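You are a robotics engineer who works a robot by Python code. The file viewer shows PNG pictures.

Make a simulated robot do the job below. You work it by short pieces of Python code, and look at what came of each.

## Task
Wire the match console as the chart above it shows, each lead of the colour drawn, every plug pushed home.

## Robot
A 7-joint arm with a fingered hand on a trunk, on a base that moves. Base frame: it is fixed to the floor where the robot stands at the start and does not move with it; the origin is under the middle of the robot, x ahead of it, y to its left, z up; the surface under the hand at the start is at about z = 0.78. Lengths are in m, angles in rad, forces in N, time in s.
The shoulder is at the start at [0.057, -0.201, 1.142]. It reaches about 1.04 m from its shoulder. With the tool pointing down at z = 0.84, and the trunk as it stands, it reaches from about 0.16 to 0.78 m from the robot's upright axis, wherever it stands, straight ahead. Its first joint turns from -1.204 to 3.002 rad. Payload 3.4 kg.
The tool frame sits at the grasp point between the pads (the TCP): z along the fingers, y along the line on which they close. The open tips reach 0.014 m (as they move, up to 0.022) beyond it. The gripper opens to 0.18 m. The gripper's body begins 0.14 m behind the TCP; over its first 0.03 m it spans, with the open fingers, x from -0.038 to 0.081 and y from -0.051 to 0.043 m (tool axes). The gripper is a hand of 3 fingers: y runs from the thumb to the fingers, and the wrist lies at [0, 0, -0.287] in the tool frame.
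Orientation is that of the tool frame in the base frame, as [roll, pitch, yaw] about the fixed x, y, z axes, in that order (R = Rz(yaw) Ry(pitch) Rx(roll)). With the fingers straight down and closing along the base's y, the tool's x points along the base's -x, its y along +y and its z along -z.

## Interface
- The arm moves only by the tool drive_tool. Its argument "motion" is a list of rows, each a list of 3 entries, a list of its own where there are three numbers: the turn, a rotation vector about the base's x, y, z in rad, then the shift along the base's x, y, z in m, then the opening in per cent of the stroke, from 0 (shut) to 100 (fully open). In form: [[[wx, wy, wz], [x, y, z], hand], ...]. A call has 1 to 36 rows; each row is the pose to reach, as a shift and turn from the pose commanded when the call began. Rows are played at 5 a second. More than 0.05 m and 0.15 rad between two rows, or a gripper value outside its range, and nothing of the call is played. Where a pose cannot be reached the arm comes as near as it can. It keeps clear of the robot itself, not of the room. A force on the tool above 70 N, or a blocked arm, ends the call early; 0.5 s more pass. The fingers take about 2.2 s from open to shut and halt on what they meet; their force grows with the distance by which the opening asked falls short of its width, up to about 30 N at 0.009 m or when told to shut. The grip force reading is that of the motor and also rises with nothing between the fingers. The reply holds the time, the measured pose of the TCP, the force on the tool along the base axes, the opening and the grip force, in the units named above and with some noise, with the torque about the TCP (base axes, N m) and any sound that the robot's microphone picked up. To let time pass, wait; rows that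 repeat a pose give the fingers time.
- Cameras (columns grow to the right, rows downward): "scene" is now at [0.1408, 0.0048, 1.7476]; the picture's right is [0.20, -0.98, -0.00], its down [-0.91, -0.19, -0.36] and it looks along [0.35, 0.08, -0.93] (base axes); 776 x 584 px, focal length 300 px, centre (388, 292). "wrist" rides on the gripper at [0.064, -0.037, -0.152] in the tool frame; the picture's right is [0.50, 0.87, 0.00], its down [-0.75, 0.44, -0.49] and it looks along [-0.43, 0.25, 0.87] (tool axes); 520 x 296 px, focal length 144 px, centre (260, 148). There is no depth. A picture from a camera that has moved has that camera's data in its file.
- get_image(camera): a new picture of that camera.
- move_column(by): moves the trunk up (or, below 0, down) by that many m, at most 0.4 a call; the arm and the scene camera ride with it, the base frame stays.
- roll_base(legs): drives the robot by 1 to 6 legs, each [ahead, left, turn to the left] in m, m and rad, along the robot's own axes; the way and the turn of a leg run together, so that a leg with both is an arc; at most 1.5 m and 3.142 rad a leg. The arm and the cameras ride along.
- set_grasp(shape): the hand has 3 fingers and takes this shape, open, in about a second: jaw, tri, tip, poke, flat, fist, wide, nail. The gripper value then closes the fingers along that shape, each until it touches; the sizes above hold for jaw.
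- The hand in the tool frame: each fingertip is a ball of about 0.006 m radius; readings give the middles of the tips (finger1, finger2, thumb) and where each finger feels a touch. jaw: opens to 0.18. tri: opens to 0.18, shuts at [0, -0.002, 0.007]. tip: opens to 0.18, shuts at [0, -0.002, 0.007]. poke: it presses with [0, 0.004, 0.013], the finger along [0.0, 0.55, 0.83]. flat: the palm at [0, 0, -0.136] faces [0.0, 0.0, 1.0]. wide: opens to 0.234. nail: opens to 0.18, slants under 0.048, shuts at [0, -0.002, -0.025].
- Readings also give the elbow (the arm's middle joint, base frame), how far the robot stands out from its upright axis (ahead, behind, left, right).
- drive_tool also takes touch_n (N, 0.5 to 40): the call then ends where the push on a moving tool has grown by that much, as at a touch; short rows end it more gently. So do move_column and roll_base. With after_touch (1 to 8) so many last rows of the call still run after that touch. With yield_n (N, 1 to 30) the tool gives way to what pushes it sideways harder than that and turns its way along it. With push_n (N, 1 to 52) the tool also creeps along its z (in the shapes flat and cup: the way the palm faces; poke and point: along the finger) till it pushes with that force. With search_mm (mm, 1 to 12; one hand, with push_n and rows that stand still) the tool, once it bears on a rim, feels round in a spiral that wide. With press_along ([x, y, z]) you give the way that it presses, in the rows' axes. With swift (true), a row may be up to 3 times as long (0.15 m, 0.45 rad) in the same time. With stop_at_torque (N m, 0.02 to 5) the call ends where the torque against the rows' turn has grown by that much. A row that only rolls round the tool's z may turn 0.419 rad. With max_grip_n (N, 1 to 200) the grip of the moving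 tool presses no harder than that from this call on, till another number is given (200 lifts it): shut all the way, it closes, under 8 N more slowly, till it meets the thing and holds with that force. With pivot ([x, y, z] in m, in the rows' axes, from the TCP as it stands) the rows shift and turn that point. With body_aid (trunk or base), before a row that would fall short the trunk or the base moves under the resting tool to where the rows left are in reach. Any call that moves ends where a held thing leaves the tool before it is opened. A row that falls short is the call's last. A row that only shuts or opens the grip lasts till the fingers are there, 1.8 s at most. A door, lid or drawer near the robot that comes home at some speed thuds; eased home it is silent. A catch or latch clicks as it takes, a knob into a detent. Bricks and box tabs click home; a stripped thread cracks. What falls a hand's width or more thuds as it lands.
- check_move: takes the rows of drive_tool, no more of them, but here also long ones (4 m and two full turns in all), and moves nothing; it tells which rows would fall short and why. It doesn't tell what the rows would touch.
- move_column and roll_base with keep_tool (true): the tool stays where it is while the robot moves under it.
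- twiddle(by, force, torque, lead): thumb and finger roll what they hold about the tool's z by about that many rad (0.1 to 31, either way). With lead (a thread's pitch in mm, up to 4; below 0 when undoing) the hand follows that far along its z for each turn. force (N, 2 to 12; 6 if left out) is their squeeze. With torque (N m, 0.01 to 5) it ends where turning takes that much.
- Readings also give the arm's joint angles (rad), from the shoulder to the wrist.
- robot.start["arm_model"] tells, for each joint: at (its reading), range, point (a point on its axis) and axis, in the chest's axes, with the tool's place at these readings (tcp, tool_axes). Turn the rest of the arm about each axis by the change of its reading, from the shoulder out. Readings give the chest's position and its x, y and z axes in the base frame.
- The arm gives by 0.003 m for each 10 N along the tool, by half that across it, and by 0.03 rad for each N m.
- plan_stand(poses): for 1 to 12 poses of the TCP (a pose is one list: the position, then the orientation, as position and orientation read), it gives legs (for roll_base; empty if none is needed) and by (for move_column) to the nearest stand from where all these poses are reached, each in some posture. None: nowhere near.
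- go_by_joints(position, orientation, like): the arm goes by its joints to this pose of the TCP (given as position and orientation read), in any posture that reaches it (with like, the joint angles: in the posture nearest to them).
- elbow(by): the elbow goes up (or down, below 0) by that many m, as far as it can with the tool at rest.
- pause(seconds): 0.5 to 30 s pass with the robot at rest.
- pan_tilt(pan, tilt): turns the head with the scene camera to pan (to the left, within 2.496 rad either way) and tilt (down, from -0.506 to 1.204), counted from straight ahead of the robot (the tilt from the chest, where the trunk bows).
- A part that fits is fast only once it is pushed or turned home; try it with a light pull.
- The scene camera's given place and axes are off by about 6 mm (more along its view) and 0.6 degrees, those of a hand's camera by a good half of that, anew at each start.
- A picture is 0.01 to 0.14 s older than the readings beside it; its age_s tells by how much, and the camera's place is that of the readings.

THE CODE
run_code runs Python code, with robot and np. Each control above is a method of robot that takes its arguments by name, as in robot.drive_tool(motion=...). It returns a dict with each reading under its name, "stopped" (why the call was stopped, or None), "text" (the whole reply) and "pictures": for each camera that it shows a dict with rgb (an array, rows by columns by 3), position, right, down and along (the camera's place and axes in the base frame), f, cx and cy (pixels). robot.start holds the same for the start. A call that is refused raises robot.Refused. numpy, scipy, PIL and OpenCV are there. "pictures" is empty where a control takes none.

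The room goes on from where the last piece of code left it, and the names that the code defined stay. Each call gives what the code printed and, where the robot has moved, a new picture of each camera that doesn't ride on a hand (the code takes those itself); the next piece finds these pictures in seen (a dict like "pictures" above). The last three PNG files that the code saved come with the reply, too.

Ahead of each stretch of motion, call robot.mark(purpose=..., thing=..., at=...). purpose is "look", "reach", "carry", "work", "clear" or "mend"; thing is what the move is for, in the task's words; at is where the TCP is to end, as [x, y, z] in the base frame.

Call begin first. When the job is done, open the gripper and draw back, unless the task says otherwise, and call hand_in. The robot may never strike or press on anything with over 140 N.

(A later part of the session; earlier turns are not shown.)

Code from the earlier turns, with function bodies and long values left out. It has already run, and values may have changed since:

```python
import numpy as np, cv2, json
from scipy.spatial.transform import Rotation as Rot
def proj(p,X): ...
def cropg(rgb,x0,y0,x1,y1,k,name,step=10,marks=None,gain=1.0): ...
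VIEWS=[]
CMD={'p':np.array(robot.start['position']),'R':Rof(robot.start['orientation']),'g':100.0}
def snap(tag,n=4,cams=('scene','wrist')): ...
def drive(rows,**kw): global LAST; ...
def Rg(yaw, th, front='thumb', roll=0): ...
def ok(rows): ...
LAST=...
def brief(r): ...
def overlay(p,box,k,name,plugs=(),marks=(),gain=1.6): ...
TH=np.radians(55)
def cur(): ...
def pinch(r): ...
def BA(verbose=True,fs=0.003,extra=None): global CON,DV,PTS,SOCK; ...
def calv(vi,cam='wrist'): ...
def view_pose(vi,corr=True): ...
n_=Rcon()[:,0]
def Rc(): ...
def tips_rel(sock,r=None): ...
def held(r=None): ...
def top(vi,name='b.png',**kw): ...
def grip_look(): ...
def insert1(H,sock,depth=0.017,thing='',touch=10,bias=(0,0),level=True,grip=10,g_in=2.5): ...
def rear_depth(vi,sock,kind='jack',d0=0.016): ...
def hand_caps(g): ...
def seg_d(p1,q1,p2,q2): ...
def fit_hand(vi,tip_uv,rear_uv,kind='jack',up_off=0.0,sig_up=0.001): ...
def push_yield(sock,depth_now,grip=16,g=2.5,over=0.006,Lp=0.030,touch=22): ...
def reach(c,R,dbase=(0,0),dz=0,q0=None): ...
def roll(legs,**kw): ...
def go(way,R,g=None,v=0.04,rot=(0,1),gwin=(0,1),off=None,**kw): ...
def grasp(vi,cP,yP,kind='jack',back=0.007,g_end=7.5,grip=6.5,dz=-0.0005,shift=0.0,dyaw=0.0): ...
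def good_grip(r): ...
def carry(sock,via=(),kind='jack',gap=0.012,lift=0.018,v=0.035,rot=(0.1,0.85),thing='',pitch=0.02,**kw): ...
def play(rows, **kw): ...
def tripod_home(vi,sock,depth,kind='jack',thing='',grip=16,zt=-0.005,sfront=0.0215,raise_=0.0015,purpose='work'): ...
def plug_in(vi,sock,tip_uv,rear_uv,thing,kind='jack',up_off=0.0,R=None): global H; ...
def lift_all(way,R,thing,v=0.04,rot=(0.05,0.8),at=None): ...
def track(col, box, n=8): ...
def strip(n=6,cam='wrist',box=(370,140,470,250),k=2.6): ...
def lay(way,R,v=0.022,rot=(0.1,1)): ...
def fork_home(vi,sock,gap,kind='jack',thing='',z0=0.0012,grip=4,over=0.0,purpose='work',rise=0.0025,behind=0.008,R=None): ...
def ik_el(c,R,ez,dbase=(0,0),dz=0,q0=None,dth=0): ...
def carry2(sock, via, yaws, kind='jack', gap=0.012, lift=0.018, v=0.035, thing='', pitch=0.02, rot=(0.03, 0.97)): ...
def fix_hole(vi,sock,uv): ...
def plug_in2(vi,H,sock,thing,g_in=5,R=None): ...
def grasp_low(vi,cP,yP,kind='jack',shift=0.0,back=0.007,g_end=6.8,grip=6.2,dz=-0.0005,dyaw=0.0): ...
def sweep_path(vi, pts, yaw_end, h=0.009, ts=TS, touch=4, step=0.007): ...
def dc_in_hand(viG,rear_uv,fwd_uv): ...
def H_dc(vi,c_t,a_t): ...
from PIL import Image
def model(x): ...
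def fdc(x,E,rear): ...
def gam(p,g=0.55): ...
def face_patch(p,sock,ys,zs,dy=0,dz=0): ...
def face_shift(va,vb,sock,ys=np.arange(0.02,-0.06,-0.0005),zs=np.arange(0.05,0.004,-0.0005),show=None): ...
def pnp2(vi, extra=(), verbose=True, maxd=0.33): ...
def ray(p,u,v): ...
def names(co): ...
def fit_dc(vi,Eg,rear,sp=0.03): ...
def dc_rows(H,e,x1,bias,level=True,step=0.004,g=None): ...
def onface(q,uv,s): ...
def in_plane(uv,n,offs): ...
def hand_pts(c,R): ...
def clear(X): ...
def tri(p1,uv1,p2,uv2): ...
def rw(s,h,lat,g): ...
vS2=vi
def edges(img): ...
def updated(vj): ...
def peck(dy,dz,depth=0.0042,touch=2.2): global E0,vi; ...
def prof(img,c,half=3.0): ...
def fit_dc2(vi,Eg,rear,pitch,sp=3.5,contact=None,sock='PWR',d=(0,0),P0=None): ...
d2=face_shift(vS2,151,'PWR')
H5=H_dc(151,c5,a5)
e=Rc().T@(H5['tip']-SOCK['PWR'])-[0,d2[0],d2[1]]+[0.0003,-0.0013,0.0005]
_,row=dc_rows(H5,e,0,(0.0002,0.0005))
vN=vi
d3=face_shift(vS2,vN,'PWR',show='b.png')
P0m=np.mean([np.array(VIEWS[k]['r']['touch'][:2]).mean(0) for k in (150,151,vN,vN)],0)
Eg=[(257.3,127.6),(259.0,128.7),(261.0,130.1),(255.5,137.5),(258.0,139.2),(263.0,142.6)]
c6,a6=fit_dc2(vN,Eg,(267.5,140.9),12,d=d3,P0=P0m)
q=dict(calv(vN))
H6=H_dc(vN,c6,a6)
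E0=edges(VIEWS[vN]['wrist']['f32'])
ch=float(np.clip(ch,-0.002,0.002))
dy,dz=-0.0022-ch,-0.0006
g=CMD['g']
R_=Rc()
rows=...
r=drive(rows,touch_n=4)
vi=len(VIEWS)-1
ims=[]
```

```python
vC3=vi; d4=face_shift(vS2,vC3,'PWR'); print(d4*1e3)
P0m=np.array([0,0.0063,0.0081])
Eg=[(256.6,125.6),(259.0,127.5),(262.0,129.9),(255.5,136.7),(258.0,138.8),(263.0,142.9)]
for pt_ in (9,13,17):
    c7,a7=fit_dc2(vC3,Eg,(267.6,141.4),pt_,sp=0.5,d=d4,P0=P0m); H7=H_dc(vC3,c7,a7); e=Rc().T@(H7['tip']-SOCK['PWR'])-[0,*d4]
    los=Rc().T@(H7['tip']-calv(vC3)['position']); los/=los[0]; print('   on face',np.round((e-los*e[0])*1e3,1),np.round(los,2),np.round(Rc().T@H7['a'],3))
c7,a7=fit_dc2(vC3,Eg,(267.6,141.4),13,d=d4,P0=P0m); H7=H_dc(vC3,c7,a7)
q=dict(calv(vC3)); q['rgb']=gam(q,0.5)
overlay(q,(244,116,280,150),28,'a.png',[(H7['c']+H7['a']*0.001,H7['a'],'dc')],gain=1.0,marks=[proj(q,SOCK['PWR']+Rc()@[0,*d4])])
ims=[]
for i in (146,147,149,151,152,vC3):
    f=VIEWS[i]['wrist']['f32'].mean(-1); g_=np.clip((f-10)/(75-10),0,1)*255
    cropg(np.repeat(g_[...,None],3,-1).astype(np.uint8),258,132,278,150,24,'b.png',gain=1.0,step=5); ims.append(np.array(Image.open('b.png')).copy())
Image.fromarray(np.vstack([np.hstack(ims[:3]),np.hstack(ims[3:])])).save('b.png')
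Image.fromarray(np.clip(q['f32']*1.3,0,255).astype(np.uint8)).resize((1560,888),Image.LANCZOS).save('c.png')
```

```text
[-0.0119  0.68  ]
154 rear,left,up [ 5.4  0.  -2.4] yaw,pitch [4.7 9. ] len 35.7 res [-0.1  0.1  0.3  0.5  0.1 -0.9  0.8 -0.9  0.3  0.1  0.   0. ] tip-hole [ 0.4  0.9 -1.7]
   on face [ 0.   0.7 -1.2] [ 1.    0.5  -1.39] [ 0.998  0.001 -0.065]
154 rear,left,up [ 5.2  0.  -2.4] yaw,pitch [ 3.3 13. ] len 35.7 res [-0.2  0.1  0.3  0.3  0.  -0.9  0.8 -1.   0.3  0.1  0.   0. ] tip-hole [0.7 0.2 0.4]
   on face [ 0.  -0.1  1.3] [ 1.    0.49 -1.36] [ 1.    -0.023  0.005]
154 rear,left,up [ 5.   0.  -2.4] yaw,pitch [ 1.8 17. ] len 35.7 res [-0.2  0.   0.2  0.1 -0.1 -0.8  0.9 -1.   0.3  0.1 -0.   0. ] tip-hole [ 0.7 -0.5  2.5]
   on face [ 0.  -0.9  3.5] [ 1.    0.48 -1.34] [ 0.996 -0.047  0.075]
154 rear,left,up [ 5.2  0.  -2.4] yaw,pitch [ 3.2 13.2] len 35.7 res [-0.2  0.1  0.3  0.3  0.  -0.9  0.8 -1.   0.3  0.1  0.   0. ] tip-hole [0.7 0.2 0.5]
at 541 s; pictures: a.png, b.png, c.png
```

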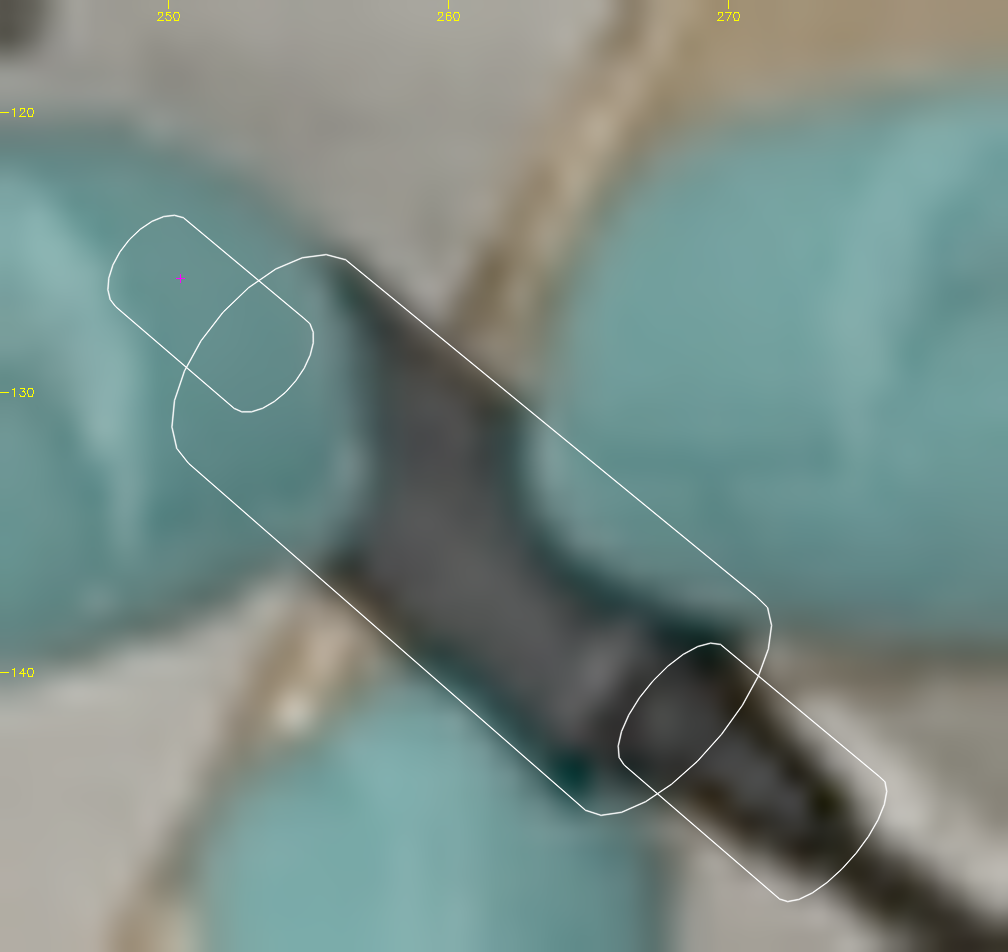

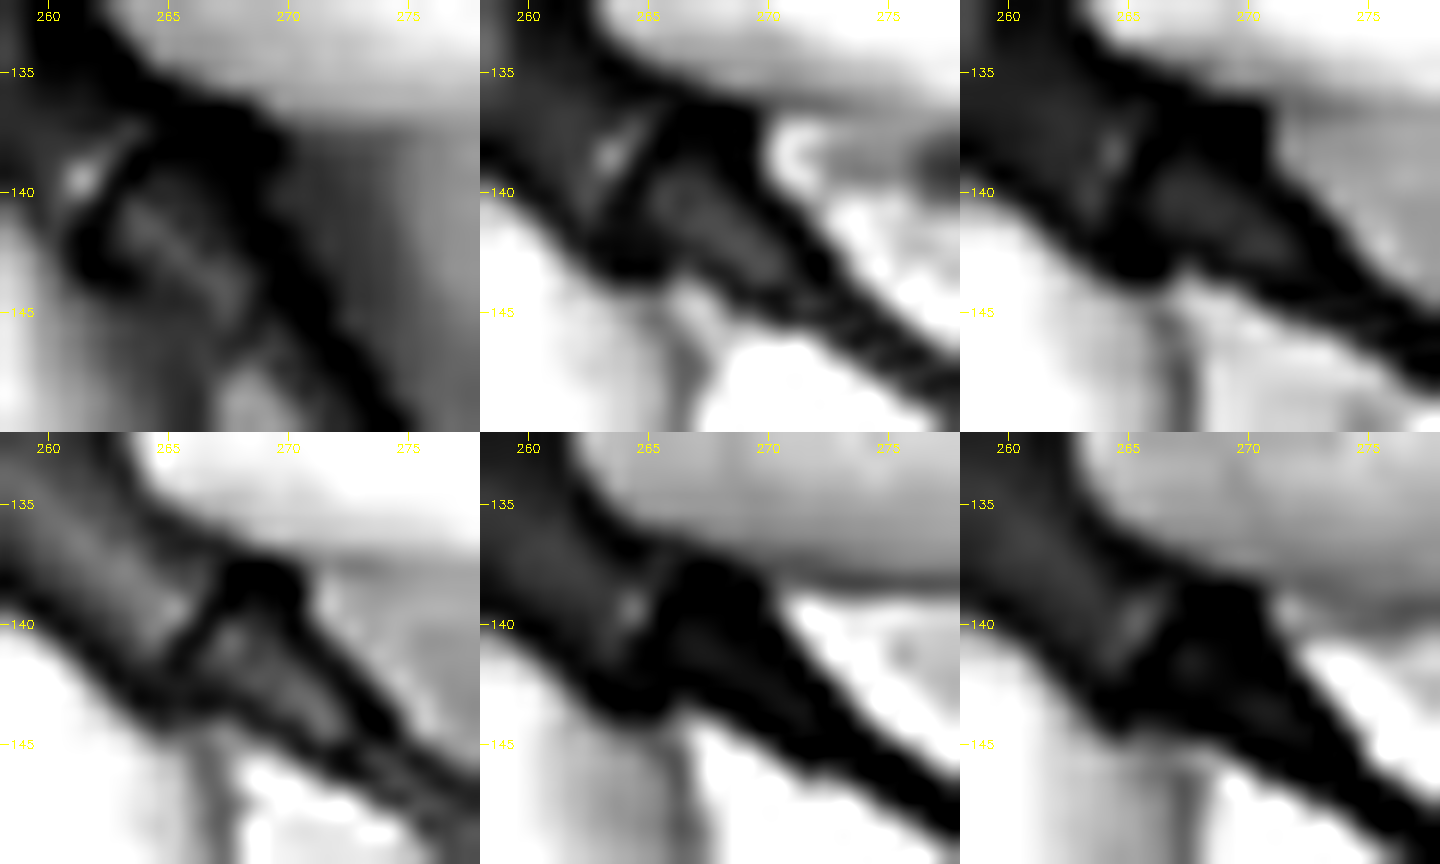

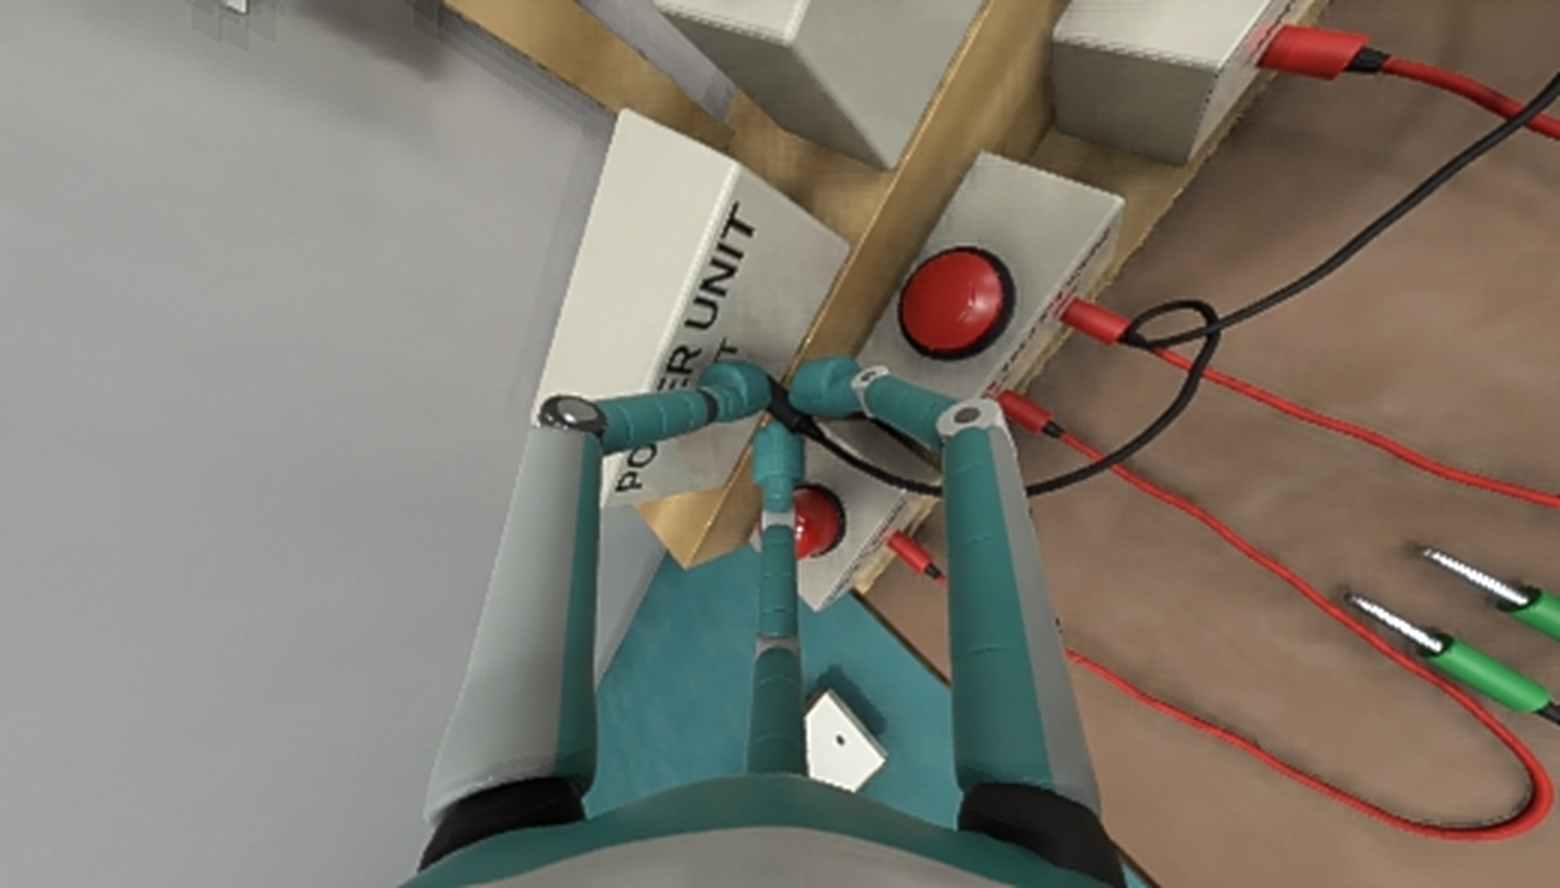

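```python
def peck2(dy,dz,vref,adv=0.0105,touch=4):
    global E0,vi
    E0=edges(VIEWS[vref]['wrist']['f32']); g=CMD['g']; R_=Rc()
    r=drive([[[0,0,0],R_@[-0.003,0,0],g],[[0,0,0],R_@[-0.0045,dy,dz],g]]); brief(r)
    if not held(r): return r
    v=snap('near',2,cams=('wrist',)); vi=len(VIEWS)-1; _,_,ch=updated(vi); ch=float(np.clip(ch*0.8,-0.0015,0.0015))
    r=drive([[[0,0,0],R_@[x,-ch,0],g] for x in np.linspace(0.0012,adv,7)],touch_n=touch); brief(r)
    v=snap('in',3,cams=('wrist',)); vi=len(VIEWS)-1; return r
robot.mark(purpose='work',thing='black lead to POWER UNIT OUT',at=list(map(float,cur()[0]+n_*0.009)))
r=peck2(0.0013,-0.0024,153)
ims=[]
for i in (vC3,vi-1,vi):
    cropg(gam(calv(i),0.5),250,120,278,150,18,'a.png',gain=1.0,step=5); ims.append(np.array(Image.open('a.png')).copy())
Image.fromarray(np.hstack(ims)).save('a.png',compress_level=1)
pnp2(vi); print('hand moved since last touch',np.round(Rc().T@(view_pose(vi)[0]-view_pose(vC3)[0])*1e3,1))
```

```text
t 542.4 pos [0.7724, 0.4172, 0.9529] F [-0.7, 0.1, -0.2] T [0.0, 0.0, 0.01] w 0.0078 ff 0.0
  tips(tool) [[0.01, 0.0054, 0.0079], [-0.0094, 0.0046, 0.0075], [-0.0004, -0.0108, 0.0081]] q [1.752, -0.108, -1.541, 0.775, -2.18, 1.248, 1.049]
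  > touch: [[0.0071, 0.0046, 0.0076], [-0.0073, 0.0055, 0.0077], [-0.0004, -0.007, 0.0118]]
edge change px [ 0.15 -0.75] yaw change -2.4 tip left -1.0 mm
t 544.7 pos [0.7758, 0.418, 0.9533] F [-0.3, -0.7, 0.3] T [0.0, -0.01, -0.04] w 0.007 ff 0.1
  tips(tool) [[0.0098, 0.0056, 0.0068], [-0.0094, 0.0046, 0.0075], [-0.0004, -0.0108, 0.0081]] q [1.749, -0.122, -1.538, 0.744, -2.18, 1.237, 1.033]
  > touch: [[0.0071, 0.0062, 0.0081], [-0.0072, 0.0054, 0.0075], [-0.0002, -0.0072, 0.012]]
  > stopped in row 6: the force on the tool changed by as much as was asked; the commanded pose now lies on the row's line, as far along as the tool got
pnp2 [-0.94  0.22 -0.51  0.92 -0.56  1.01] [('RB_OUT*', [-0.7, -0.2], [-0.2, -0.3]), ('RB_IN*', [-0.5, 0.2], [-0.1, 0.2]), ('RL*', [-0.5, 0.2], [-0.0, 0.1]), ('C_RED*', [-0.0, -0.2], [0.1, -0.0])]
hand moved since last touch [-0.2  1.1 -2. ]
at 545 s; pictures: scene, a.png
```

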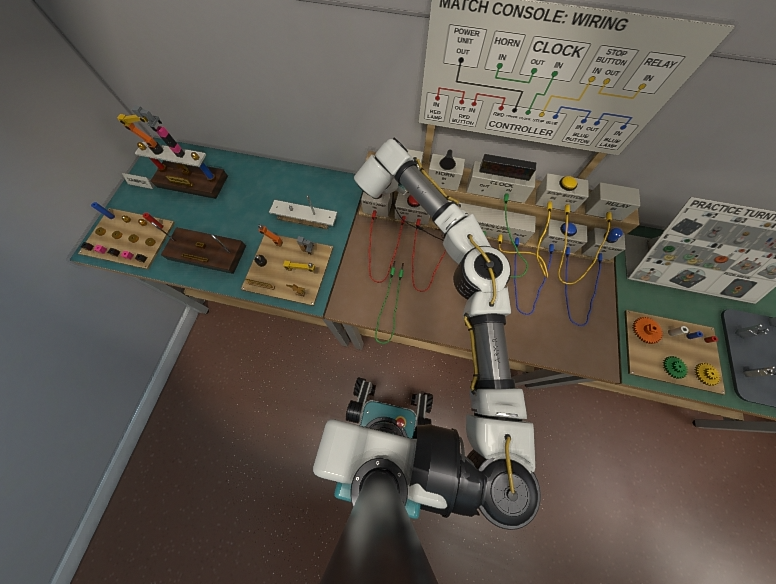

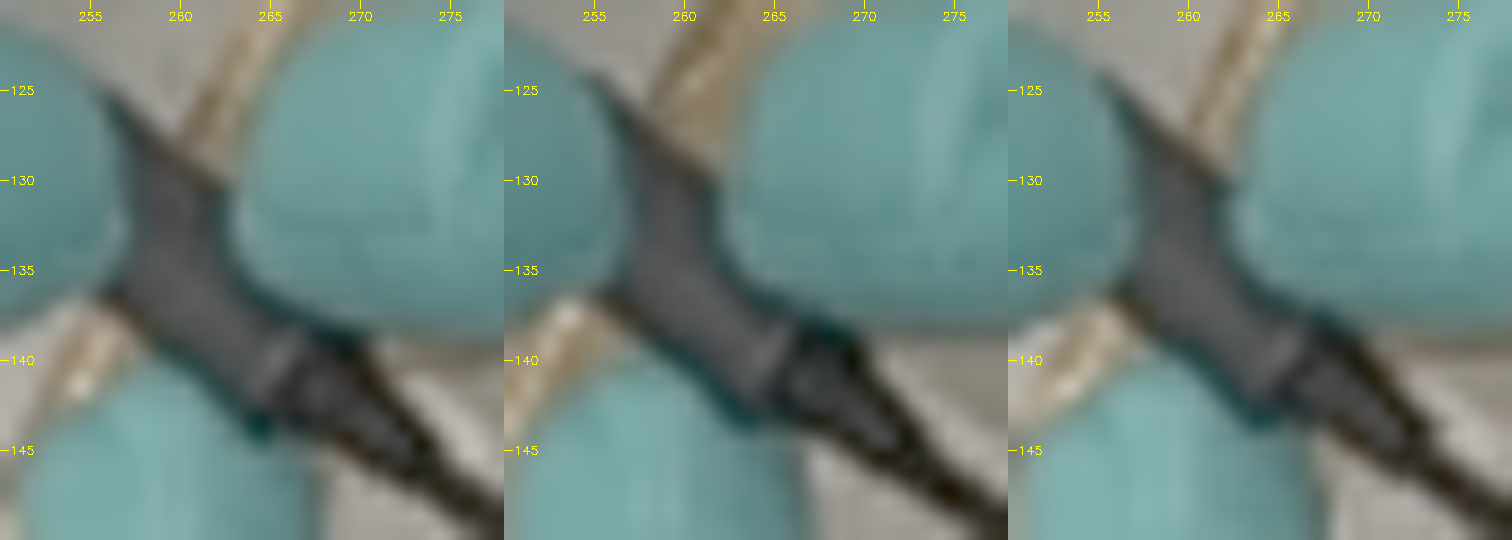

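```python
vC4=vi; d5=face_shift(vS2,vC4,'PWR'); print(d5*1e3)
cropg(gam(calv(vC4),0.5),248,119,278,149,32,'b.png',gain=1.0,step=5)
P0m=np.array([0,0.0056,0.0078])
Eg=[(255.6,124.6),(258.5,127.2),(261.5,129.6),(255.6,136.4),(258.0,138.6),(262.5,142.4)]
for pt_ in (10,14,18,22,26):
    c7,a7=fit_dc2(vC4,Eg,(267.0,140.8),pt_,sp=0.5,d=d5,P0=P0m); H7=H_dc(vC4,c7,a7); e=Rc().T@(H7['tip']-SOCK['PWR'])-[0,*d5]
    los=Rc().T@(H7['tip']-calv(vC4)['position']); los/=los[0]; print('   on face',np.round((e-los*e[0])*1e3,1),np.round(Rc().T@H7['a'],3))
ims=[]
for pt_ in (11,18,25):
    c7,a7=fit_dc2(vC4,Eg,(267.0,140.8),pt_,sp=0.5,d=d5,P0=P0m); H7=H_dc(vC4,c7,a7); q=dict(calv(vC4)); q['rgb']=gam(q,0.5)
    overlay(q,(246,118,276,150),17,'a.png',[(H7['c']+H7['a']*0.001,H7['a'],'dc')],gain=1.0,marks=[proj(q,SOCK['PWR']+Rc()@[0,*d5])]); ims.append(np.array(Image.open('a.png')).copy())
Image.fromarray(np.hstack(ims)).save('a.png')
```

```text
[0.1008 0.6128]
156 rear,left,up [ 4.6 -0.2 -2.7] yaw,pitch [ 4.4 10. ] len 35.7 res [ 0.2 -0.6 -0.4 -0.6 -0.3 -0.8  0.8 -1.  -0.  -0.3 -0.   0. ] tip-hole [ 1.2  1.5 -2.7]
   on face [ 0.   0.9 -1.1] [ 0.999 -0.005 -0.048]
156 rear,left,up [ 4.4 -0.2 -2.7] yaw,pitch [ 2.9 14. ] len 35.7 res [ 0.1 -0.7 -0.5 -0.8 -0.4 -0.8  0.8 -1.  -0.  -0.3 -0.   0. ] tip-hole [ 1.4  0.7 -0.6]
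   on face [0.  0.  1.3] [ 0.999 -0.029  0.022]
156 rear,left,up [ 4.3 -0.2 -2.8] yaw,pitch [ 1.5 18. ] len 35.7 res [ 0.  -0.7 -0.5 -0.9 -0.5 -0.7  0.9 -1.  -0.  -0.3 -0.   0. ] tip-hole [ 1.4 -0.   1.6]
   on face [ 0.  -0.7  3.5] [ 0.994 -0.052  0.092]
156 rear,left,up [ 4.2 -0.2 -2.8] yaw,pitch [-0.1 22. ] len 35.7 res [-0.  -0.8 -0.6 -1.1 -0.6 -0.7  0.9 -1.1 -0.  -0.3 -0.   0. ] tip-hole [ 1.2 -0.8  3.8]
   on face [ 0.  -1.3  5.3] [ 0.984 -0.076  0.162]
156 rear,left,up [ 4.1 -0.2 -2.8] yaw,pitch [-1.7 26. ] len 35.7 res [-0.1 -0.8 -0.6 -1.2 -0.7 -0.6  0.9 -1.1 -0.  -0.4 -0.   0. ] tip-hole [ 0.7 -1.5  6. ]
   on face [ 0.  -1.8  7. ] [ 0.968 -0.099  0.231]
156 rear,left,up [ 4.6 -0.2 -2.7] yaw,pitch [ 4. 11.] len 35.7 res [ 0.1 -0.6 -0.4 -0.7 -0.3 -0.8  0.8 -1.  -0.  -0.3 -0.   0. ] tip-hole [ 1.3  1.3 -2.2]
156 rear,left,up [ 4.3 -0.2 -2.8] yaw,pitch [ 1.5 18. ] len 35.7 res [ 0.  -0.7 -0.5 -0.9 -0.5 -0.7  0.9 -1.  -0.  -0.3 -0.   0. ] tip-hole [ 1.4 -0.   1.6]
156 rear,left,up [ 4.1 -0.2 -2.8] yaw,pitch [-1.3 25. ] len 35.7 res [-0.1 -0.8 -0.6 -1.2 -0.6 -0.6  0.9 -1.1 -0.  -0.4 -0.   0. ] tip-hole [ 0.9 -1.3  5.4]
at 545 s; pictures: b.png, a.png
```

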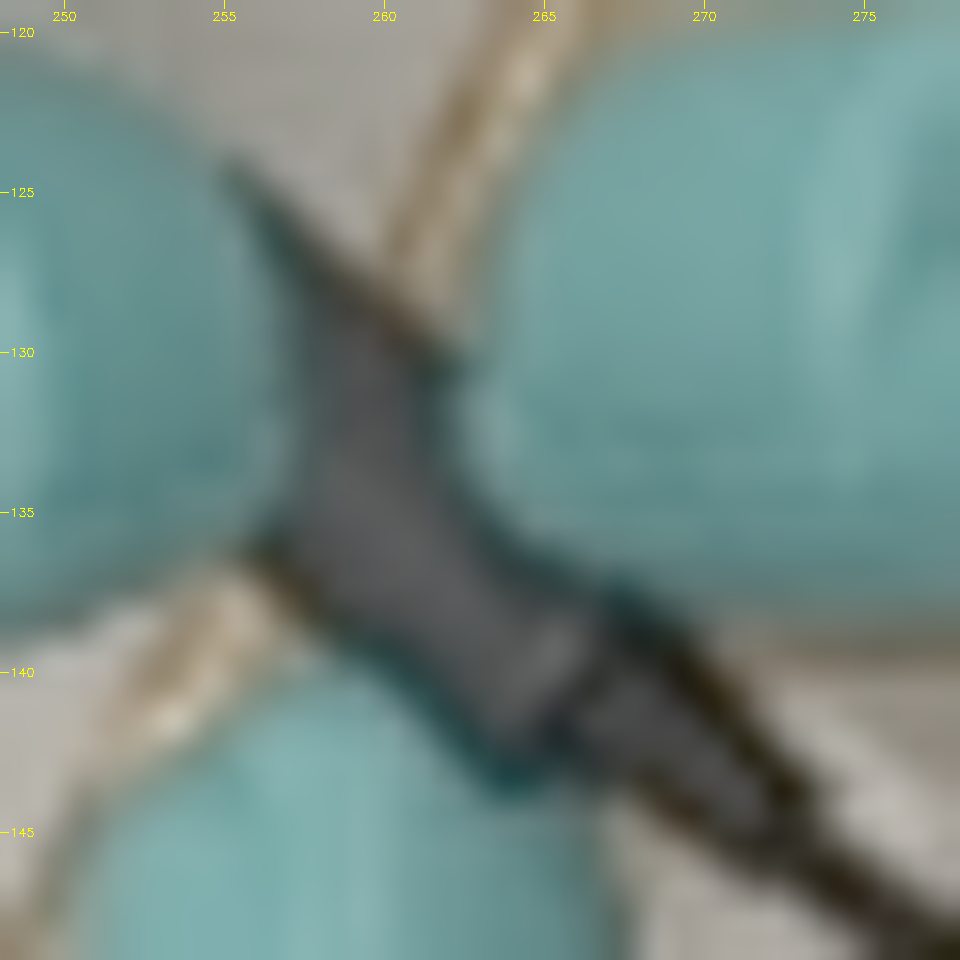

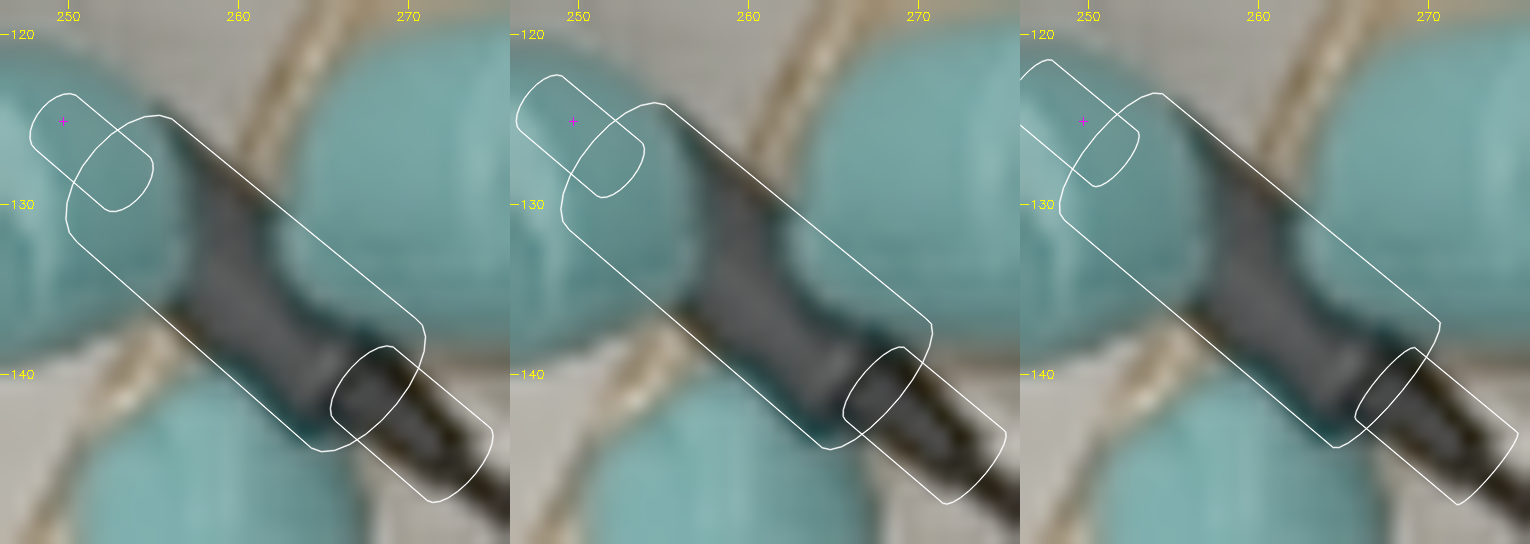

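```python
E0=edges(VIEWS[vC4]['wrist']['f32']); g=CMD['g']; R_=Rc()
r=drive([[[0,0,0],R_@[-0.0008,-0.0008,0],g],[[0,0,0],R_@[-0.0009,-0.0026,0],g]]); brief(r)
v=snap('wig',3,cams=('wrist',)); vi=len(VIEWS)-1; updated(vi)
ims=[]
for i in (vC4,vi):
    cropg(gam(calv(i),0.5),248,120,278,150,25,'a.png',gain=1.0,step=5); ims.append(np.array(Image.open('a.png')).copy())
Image.fromarray(np.hstack(ims)).save('a.png',compress_level=1)
pnp2(vi); print('hand moved',np.round(Rc().T@(view_pose(vi)[0]-view_pose(vC4)[0])*1e3,1))
```

```text
t 545.7 pos [0.7757, 0.4154, 0.952] F [1.6, 0.8, 0.7] T [0.02, -0.02, 0.08] w 0.0084 ff 0.0
  tips(tool) [[0.0097, 0.0035, 0.007], [-0.0094, 0.0046, 0.0075], [0.0003, -0.0109, 0.0073]] q [1.751, -0.106, -1.539, 0.768, -2.18, 1.241, 1.04]
  > touch: [[0.0072, 0.0047, 0.007], [-0.0079, 0.0049, 0.0077], [-0.0007, -0.0067, 0.0117]]
edge change px [-0.55  1.  ] yaw change 4.1 tip left 2.1 mm
pnp2 [-0.11  0.49 -0.82  0.99  0.86  1.33] [('RB_OUT*', [-0.4, 0.1], [-0.8, -0.2]), ('RB_IN*', [0.6, 0.2], [0.1, 0.1]), ('RL*', [0.4, 0.4], [0.2, 0.1]), ('C_RED*', [1.6, -0.4], [0.2, 0.0])]
hand moved [-0.4 -2.7  0. ]
at 546 s; pictures: scene, a.png
```

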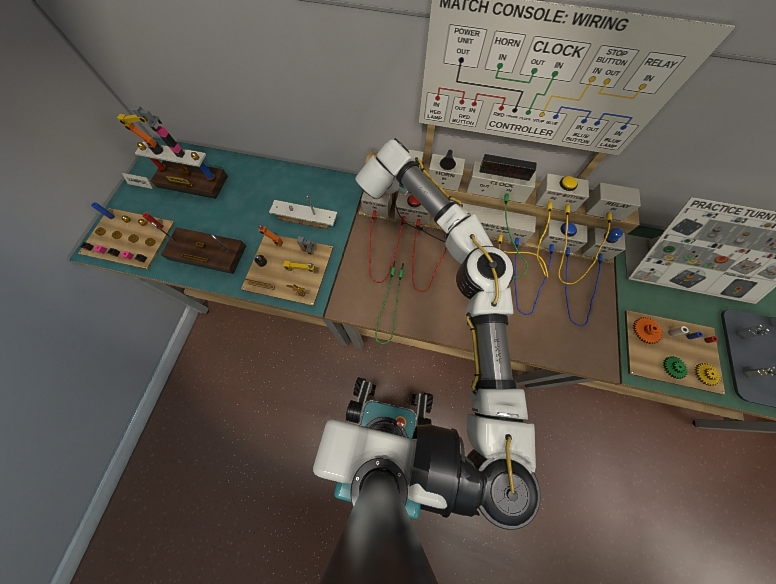

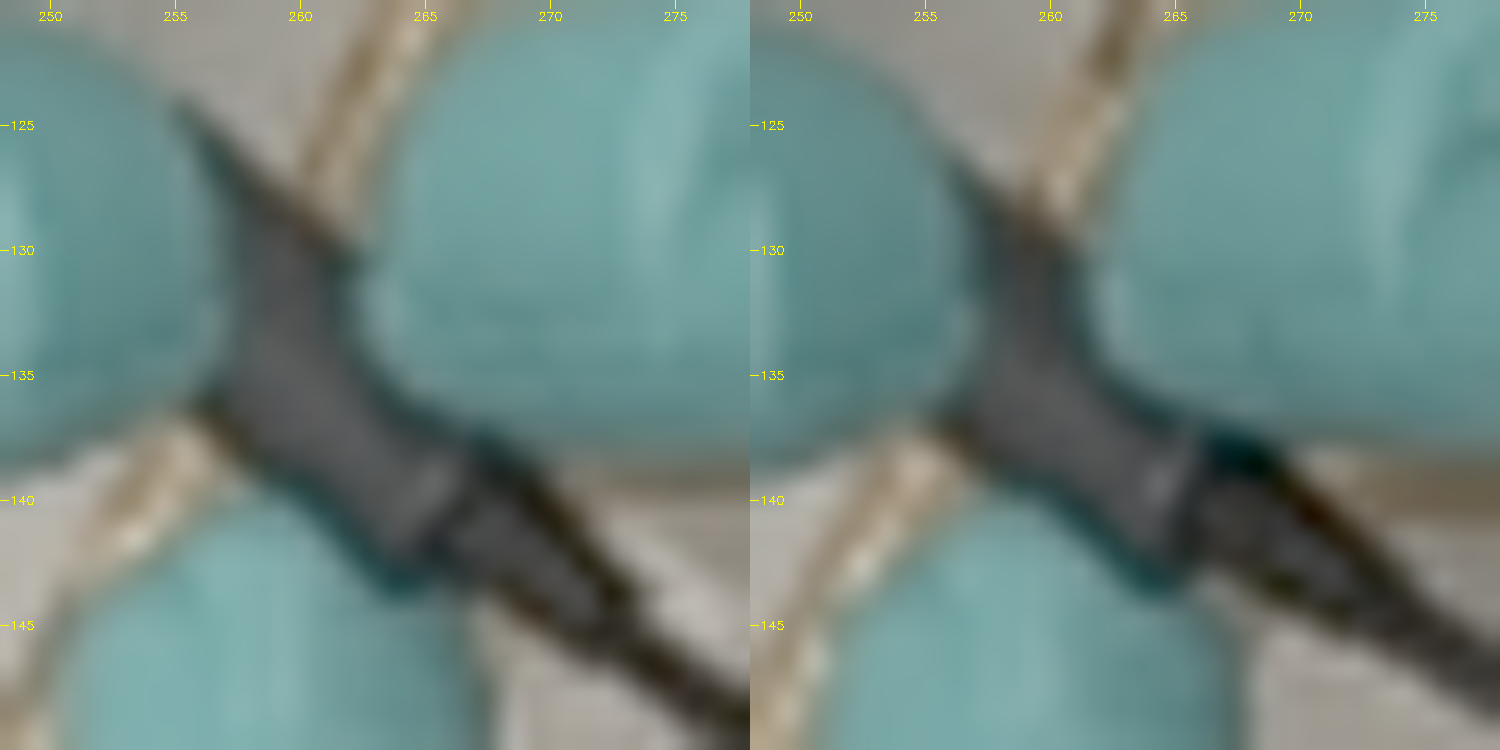

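```python
R_=Rc(); g=CMD['g']; vW=vi
robot.mark(purpose='work',thing='black lead to POWER UNIT OUT',at=list(map(float,cur()[0]+n_*0.008)))
r=drive([[[0,0,0],R_@x,g] for x in np.array([[1.5,0.2,1.2],[3,0,2.0],[4.5,-0.4,2.2],[6,-0.8,2.4]])*1e-3],touch_n=7.5); brief(r)
if held(r):
    r=drive([[[0,0,0],R_@x,2.0] for x in np.array([[1.5,-0.3,0.2],[3,-0.6,0.4],[5,-1.0,0.6],[7,-1.4,0.8]])*1e-3],max_grip_n=10,touch_n=9); brief(r)
v=snap('in',3,cams=('wrist',)); vi=len(VIEWS)-1; pnp2(vi); print('hand moved',np.round(Rc().T@(view_pose(vi)[0]-view_pose(vW)[0])*1e3,1),np.round(tips_rel('PWR'),1).tolist())
q=dict(calv(vi)); q['rgb']=gam(q,0.5); overlay(q,(244,116,284,154),24,'a.png',[(SOCK['PWR']-n_*0.014,n_,'dc')],gain=1.0)
```

```text
t 547.2 pos [0.7786, 0.4137, 0.9548] F [-5.5, 0.3, -0.5] T [-0.01, 0.05, -0.01] w 0.0091 ff 0.0
  tips(tool) [[0.0107, 0.0048, 0.0079], [-0.0088, 0.0091, 0.0073], [0.0003, -0.0109, 0.0073]] q [1.751, -0.119, -1.534, 0.737, -2.173, 1.237, 1.019]
  > touch: [[0.0076, 0.0054, 0.0072], [-0.006, 0.0068, 0.0082], -]
t 548.4 pos [0.7863, 0.4138, 0.9568] F [-7.1, 1.0, -0.3] T [0.02, 0.1, -0.01] w 0.0063 ff 10.0
  tips(tool) [[0.0099, 0.0014, 0.0064], [-0.0087, 0.0049, 0.0074], [0.0004, -0.0006, 0.0045]] q [1.749, -0.136, -1.524, 0.684, -2.168, 1.218, 0.984]
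  > touch: [[0.007, 0.0031, 0.0122], [-0.0061, 0.007, 0.0121], -]
pnp2 [ 0.07  0.41 -0.24 -0.35  0.61 -0.22] [('RB_OUT*', [0.4, 0.2], [0.2, -0.0]), ('RB_IN*', [0.1, 0.4], [-0.2, 0.2]), ('C_RED*', [0.5, 0.0], [0.0, -0.1])]
hand moved [ 9.7 -0.7  3.9] [[-18.0, -11.9, 9.7], [-18.5, 6.7, 6.2], [-17.1, -2.4, 12.2]]
at 548 s; pictures: scene, a.png
```

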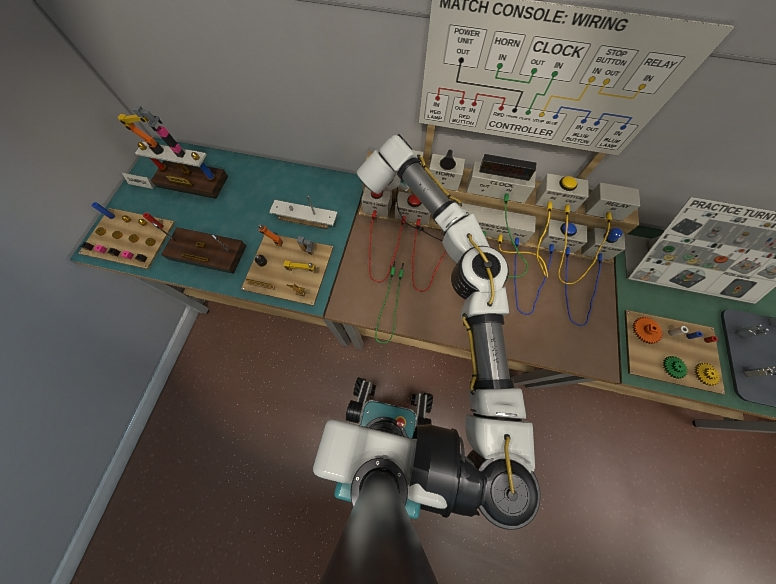

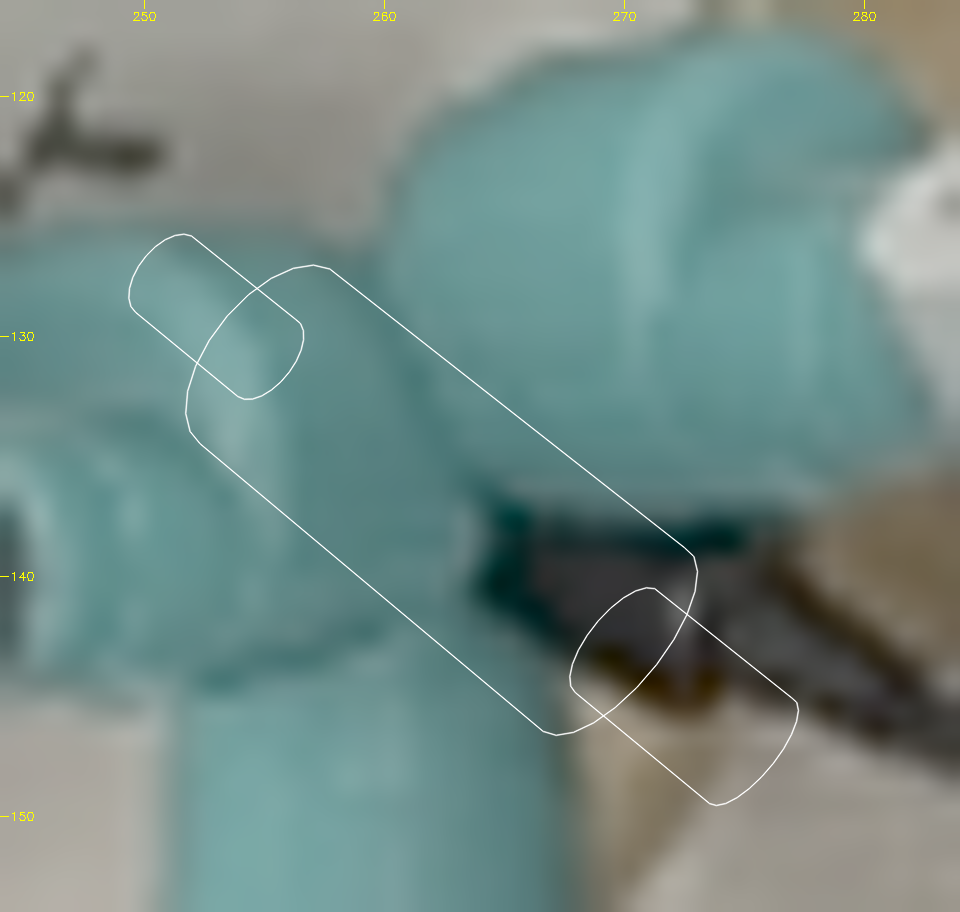

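```python
pt,Rt=view_pose(vi); fo=np.array([0,0.0055,0.0068]); fk0=Rc().T@(pt+Rt@fo-SOCK['PWR']); Fa=7.1; fk0[0]+=0.00045*Fa; fk0[1]-=0.00022*Fa*0.5; fk0[2]+=0.0001*Fa; print(np.round(fk0*1e3,1))
Rf=Rg(CON[0]-0.03,TH+0.02); w=Rot.from_matrix(Rf@Rt.T).as_rotvec()
def frow(x,s,g,z=0.002): return [w*s,Rc()@np.array([x-fk0[0],(-0.0005-fk0[1])*s,(z-fk0[2])*s])+Rt@fo-Rot.from_rotvec(w*s).as_matrix()@Rt@fo,g]
x1=fk0[0]-0.0028; rows=[frow(x1,0,8),frow(x1,0,14),frow(x1,0,14)]+[frow(x1+(-0.040-x1)*i/3,i/3,14) for i in (1,2,3)]
if ok(rows):
    robot.mark(purpose='work',thing='black lead to POWER UNIT OUT',at=list(map(float,cur()[0]+frow(-0.032,1,0)[1])))
    r=drive(rows,max_grip_n=4); brief(r)
    v=snap('chk',4,cams=('wrist',)); vi=len(VIEWS)-1; pnp2(vi); pt,Rt=view_pose(vi); print('fork',np.round(Rc().T@(pt+Rt@fo-SOCK['PWR'])*1e3,1))
    q=dict(calv(vi)); q['rgb']=gam(q,0.6); overlay(q,(234,106,284,156),20,'a.png',[(SOCK['PWR']-n_*0.014,n_,'dc')],gain=1.0)
```

```text
[-17.4  -2.1   7.5]
t 550.5 pos [0.7628, 0.4149, 0.9505] F [0.3, 0.9, 0.1] T [0.01, -0.02, 0.01] w 0.025 ff 0.1
  tips(tool) [[0.0162, 0.0085, 0.0069], [-0.017, 0.009, 0.0074], [0.0001, -0.0187, 0.0077]] q [1.759, 0.007, -1.672, 1.136, -2.426, 1.196, 1.388]
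pnp2 [-0.6   1.35 -1.23  0.11  0.7   1.63] [('RB_OUT*', [-0.6, 0.7], [-0.8, -0.3]), ('RB_IN*', [0.6, 1.1], [0.1, 0.2]), ('RL*', [0.1, 1.3], [0.2, 0.2]), ('C_RED*', [1.9, 0.4], [0.1, 0.0])]
fork [-40.4  -1.3   0.6]
at 551 s; pictures: scene, a.png
```

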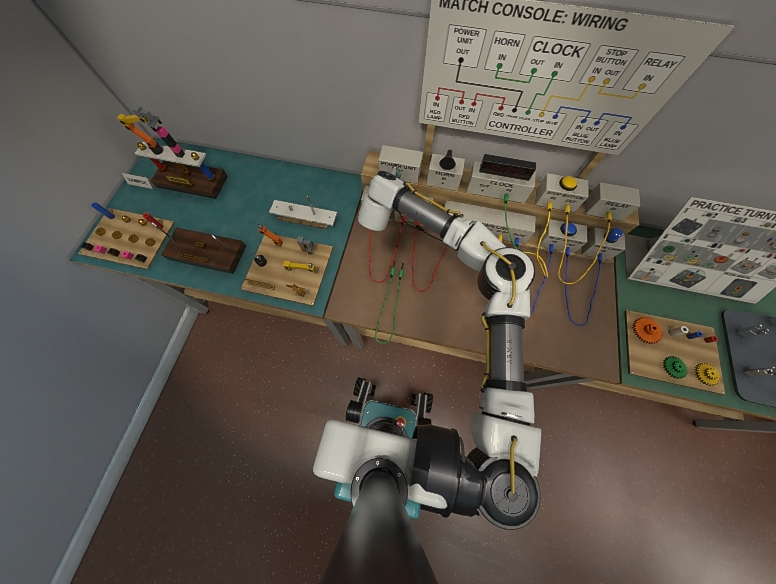

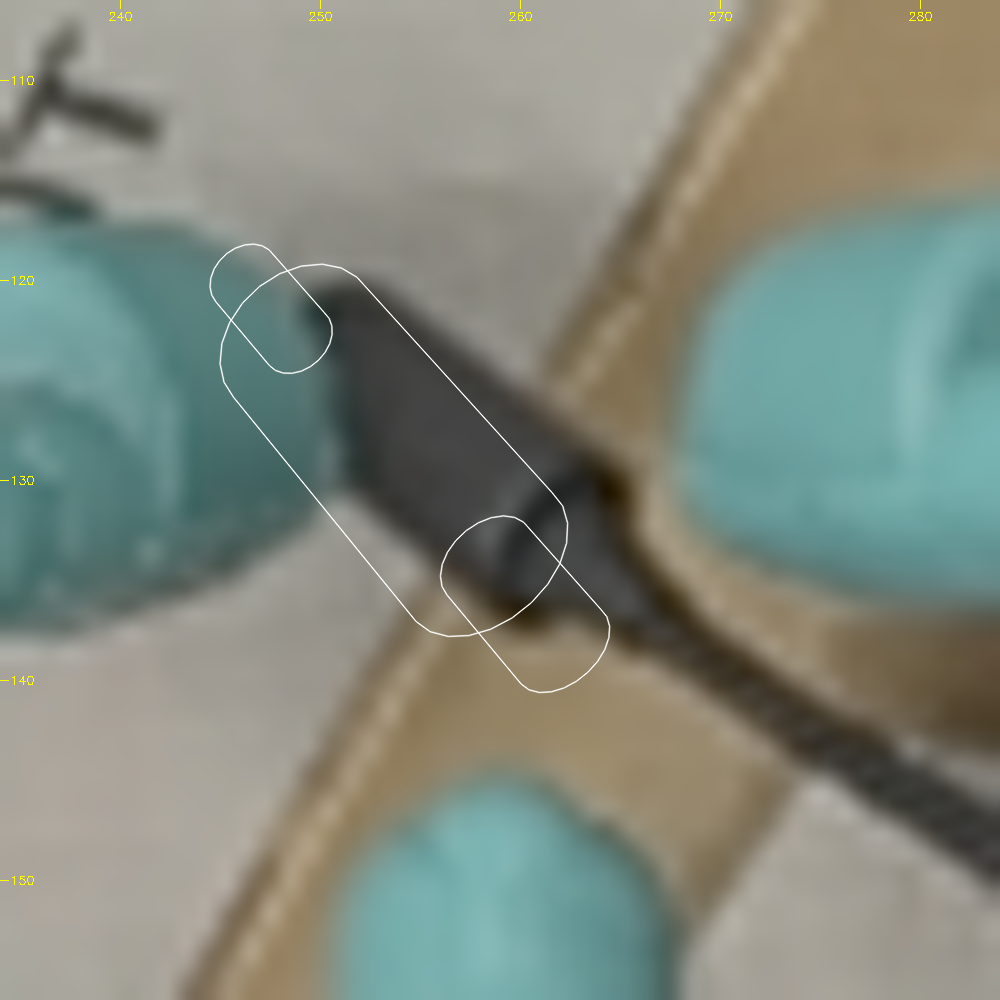

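```python
pt,Rt=view_pose(vi); fk0=Rc().T@(pt+Rt@fo-SOCK['PWR']); R_=Rc()
def frow(x,y,z,g): return [np.zeros(3),R_@(np.array([x,y,z])*1e-3-fk0),g]
rows=[frow(-40,-2.8,-5,12),frow(-39.5,-2.8,-5,6),frow(-39.5,-2.8,-5,0),frow(-38.5,-1.5,-3,0),frow(-37.5,-0.3,-1.2,0)]
r=drive(rows,max_grip_n=4); brief(r); t=tips_rel('PWR'); print(np.round(t,1).tolist()); f=np.array(r['fingertips'])
if (not r['stopped'] or 'left the tool' in r['text']) and f[0,0]-f[1,0]<0.0195:
    rows=[[np.zeros(3),R_@np.array(x)*1e-3,0] for x in [(3,-0.3,0.3),(6,-1,0.8),(9,-1.6,1.2),(12,-2,1.5),(14.5,-2.2,1.6)]]
    r=drive(rows,max_grip_n=4,yield_n=1,touch_n=21); brief(r); print('SNAP' if 'snap' in r['text'] else 'no snap',np.round(tips_rel('PWR'),1).tolist())
v=snap('home',3,cams=('wrist',)); vi=len(VIEWS)-1; pnp2(vi); pt,Rt=view_pose(vi); print('fork',np.round(Rc().T@(pt+Rt@pinch(LAST)-SOCK['PWR'])*1e3,1))
q=dict(calv(vi)); q['rgb']=gam(q,0.6); overlay(q,(234,106,284,156),20,'a.png',[(SOCK['PWR']-n_*0.014,n_,'dc')],gain=1.0)
```

```text
t 552.8 pos [0.7652, 0.4154, 0.9476] F [-2.8, -0.4, -0.2] T [0.0, 0.0, 0.02] w 0.0152 ff 4.3
  tips(tool) [[0.0092, 0.0049, 0.0063], [-0.0082, 0.006, 0.0059], [0.0007, -0.0119, 0.0062]] q [1.754, 0.002, -1.67, 1.121, -2.426, 1.187, 1.381]
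  > touch: [[0.0051, 0.005, 0.007], [-0.005, 0.0035, 0.0082], -]
[[-39.3, -9.7, -1.7], [-39.8, 7.7, -2.3], [-29.9, -1.5, 12.4]]
t 554.5 pos [0.7687, 0.416, 0.9484] F [-6.5, -1.1, -1.4] T [-0.04, 0.05, -0.02] w 0.0154 ff 3.7
  tips(tool) [[0.009, 0.0071, 0.0061], [-0.0084, 0.0085, 0.0054], [-0.0001, -0.0087, 0.005]] q [1.749, -0.009, -1.663, 1.087, -2.414, 1.18, 1.354]
  > touch: [[0.0068, 0.0047, 0.0097], [-0.0055, 0.0051, 0.0077], [0.0007, -0.0044, 0.0088]]
  > stopped in row 5: the held thing left the tool; the commanded pose is now the measured one
no snap [[-37.3, -8.8, -2.6], [-38.1, 8.6, -3.3], [-29.1, 0.0, 11.2]]
pnp2 [ 0.65 -0.27 -0.93 -0.39  1.05 -0.38] [('RB_OUT*', [1.4, -0.5], [0.4, -0.3]), ('RB_IN*', [1.2, -0.3], [-0.1, 0.1]), ('RL*', [0.6, 0.3], [-0.1, 0.2])]
fork [-37.2  -0.4  -3.6]
at 554 s; pictures: scene, a.png
```

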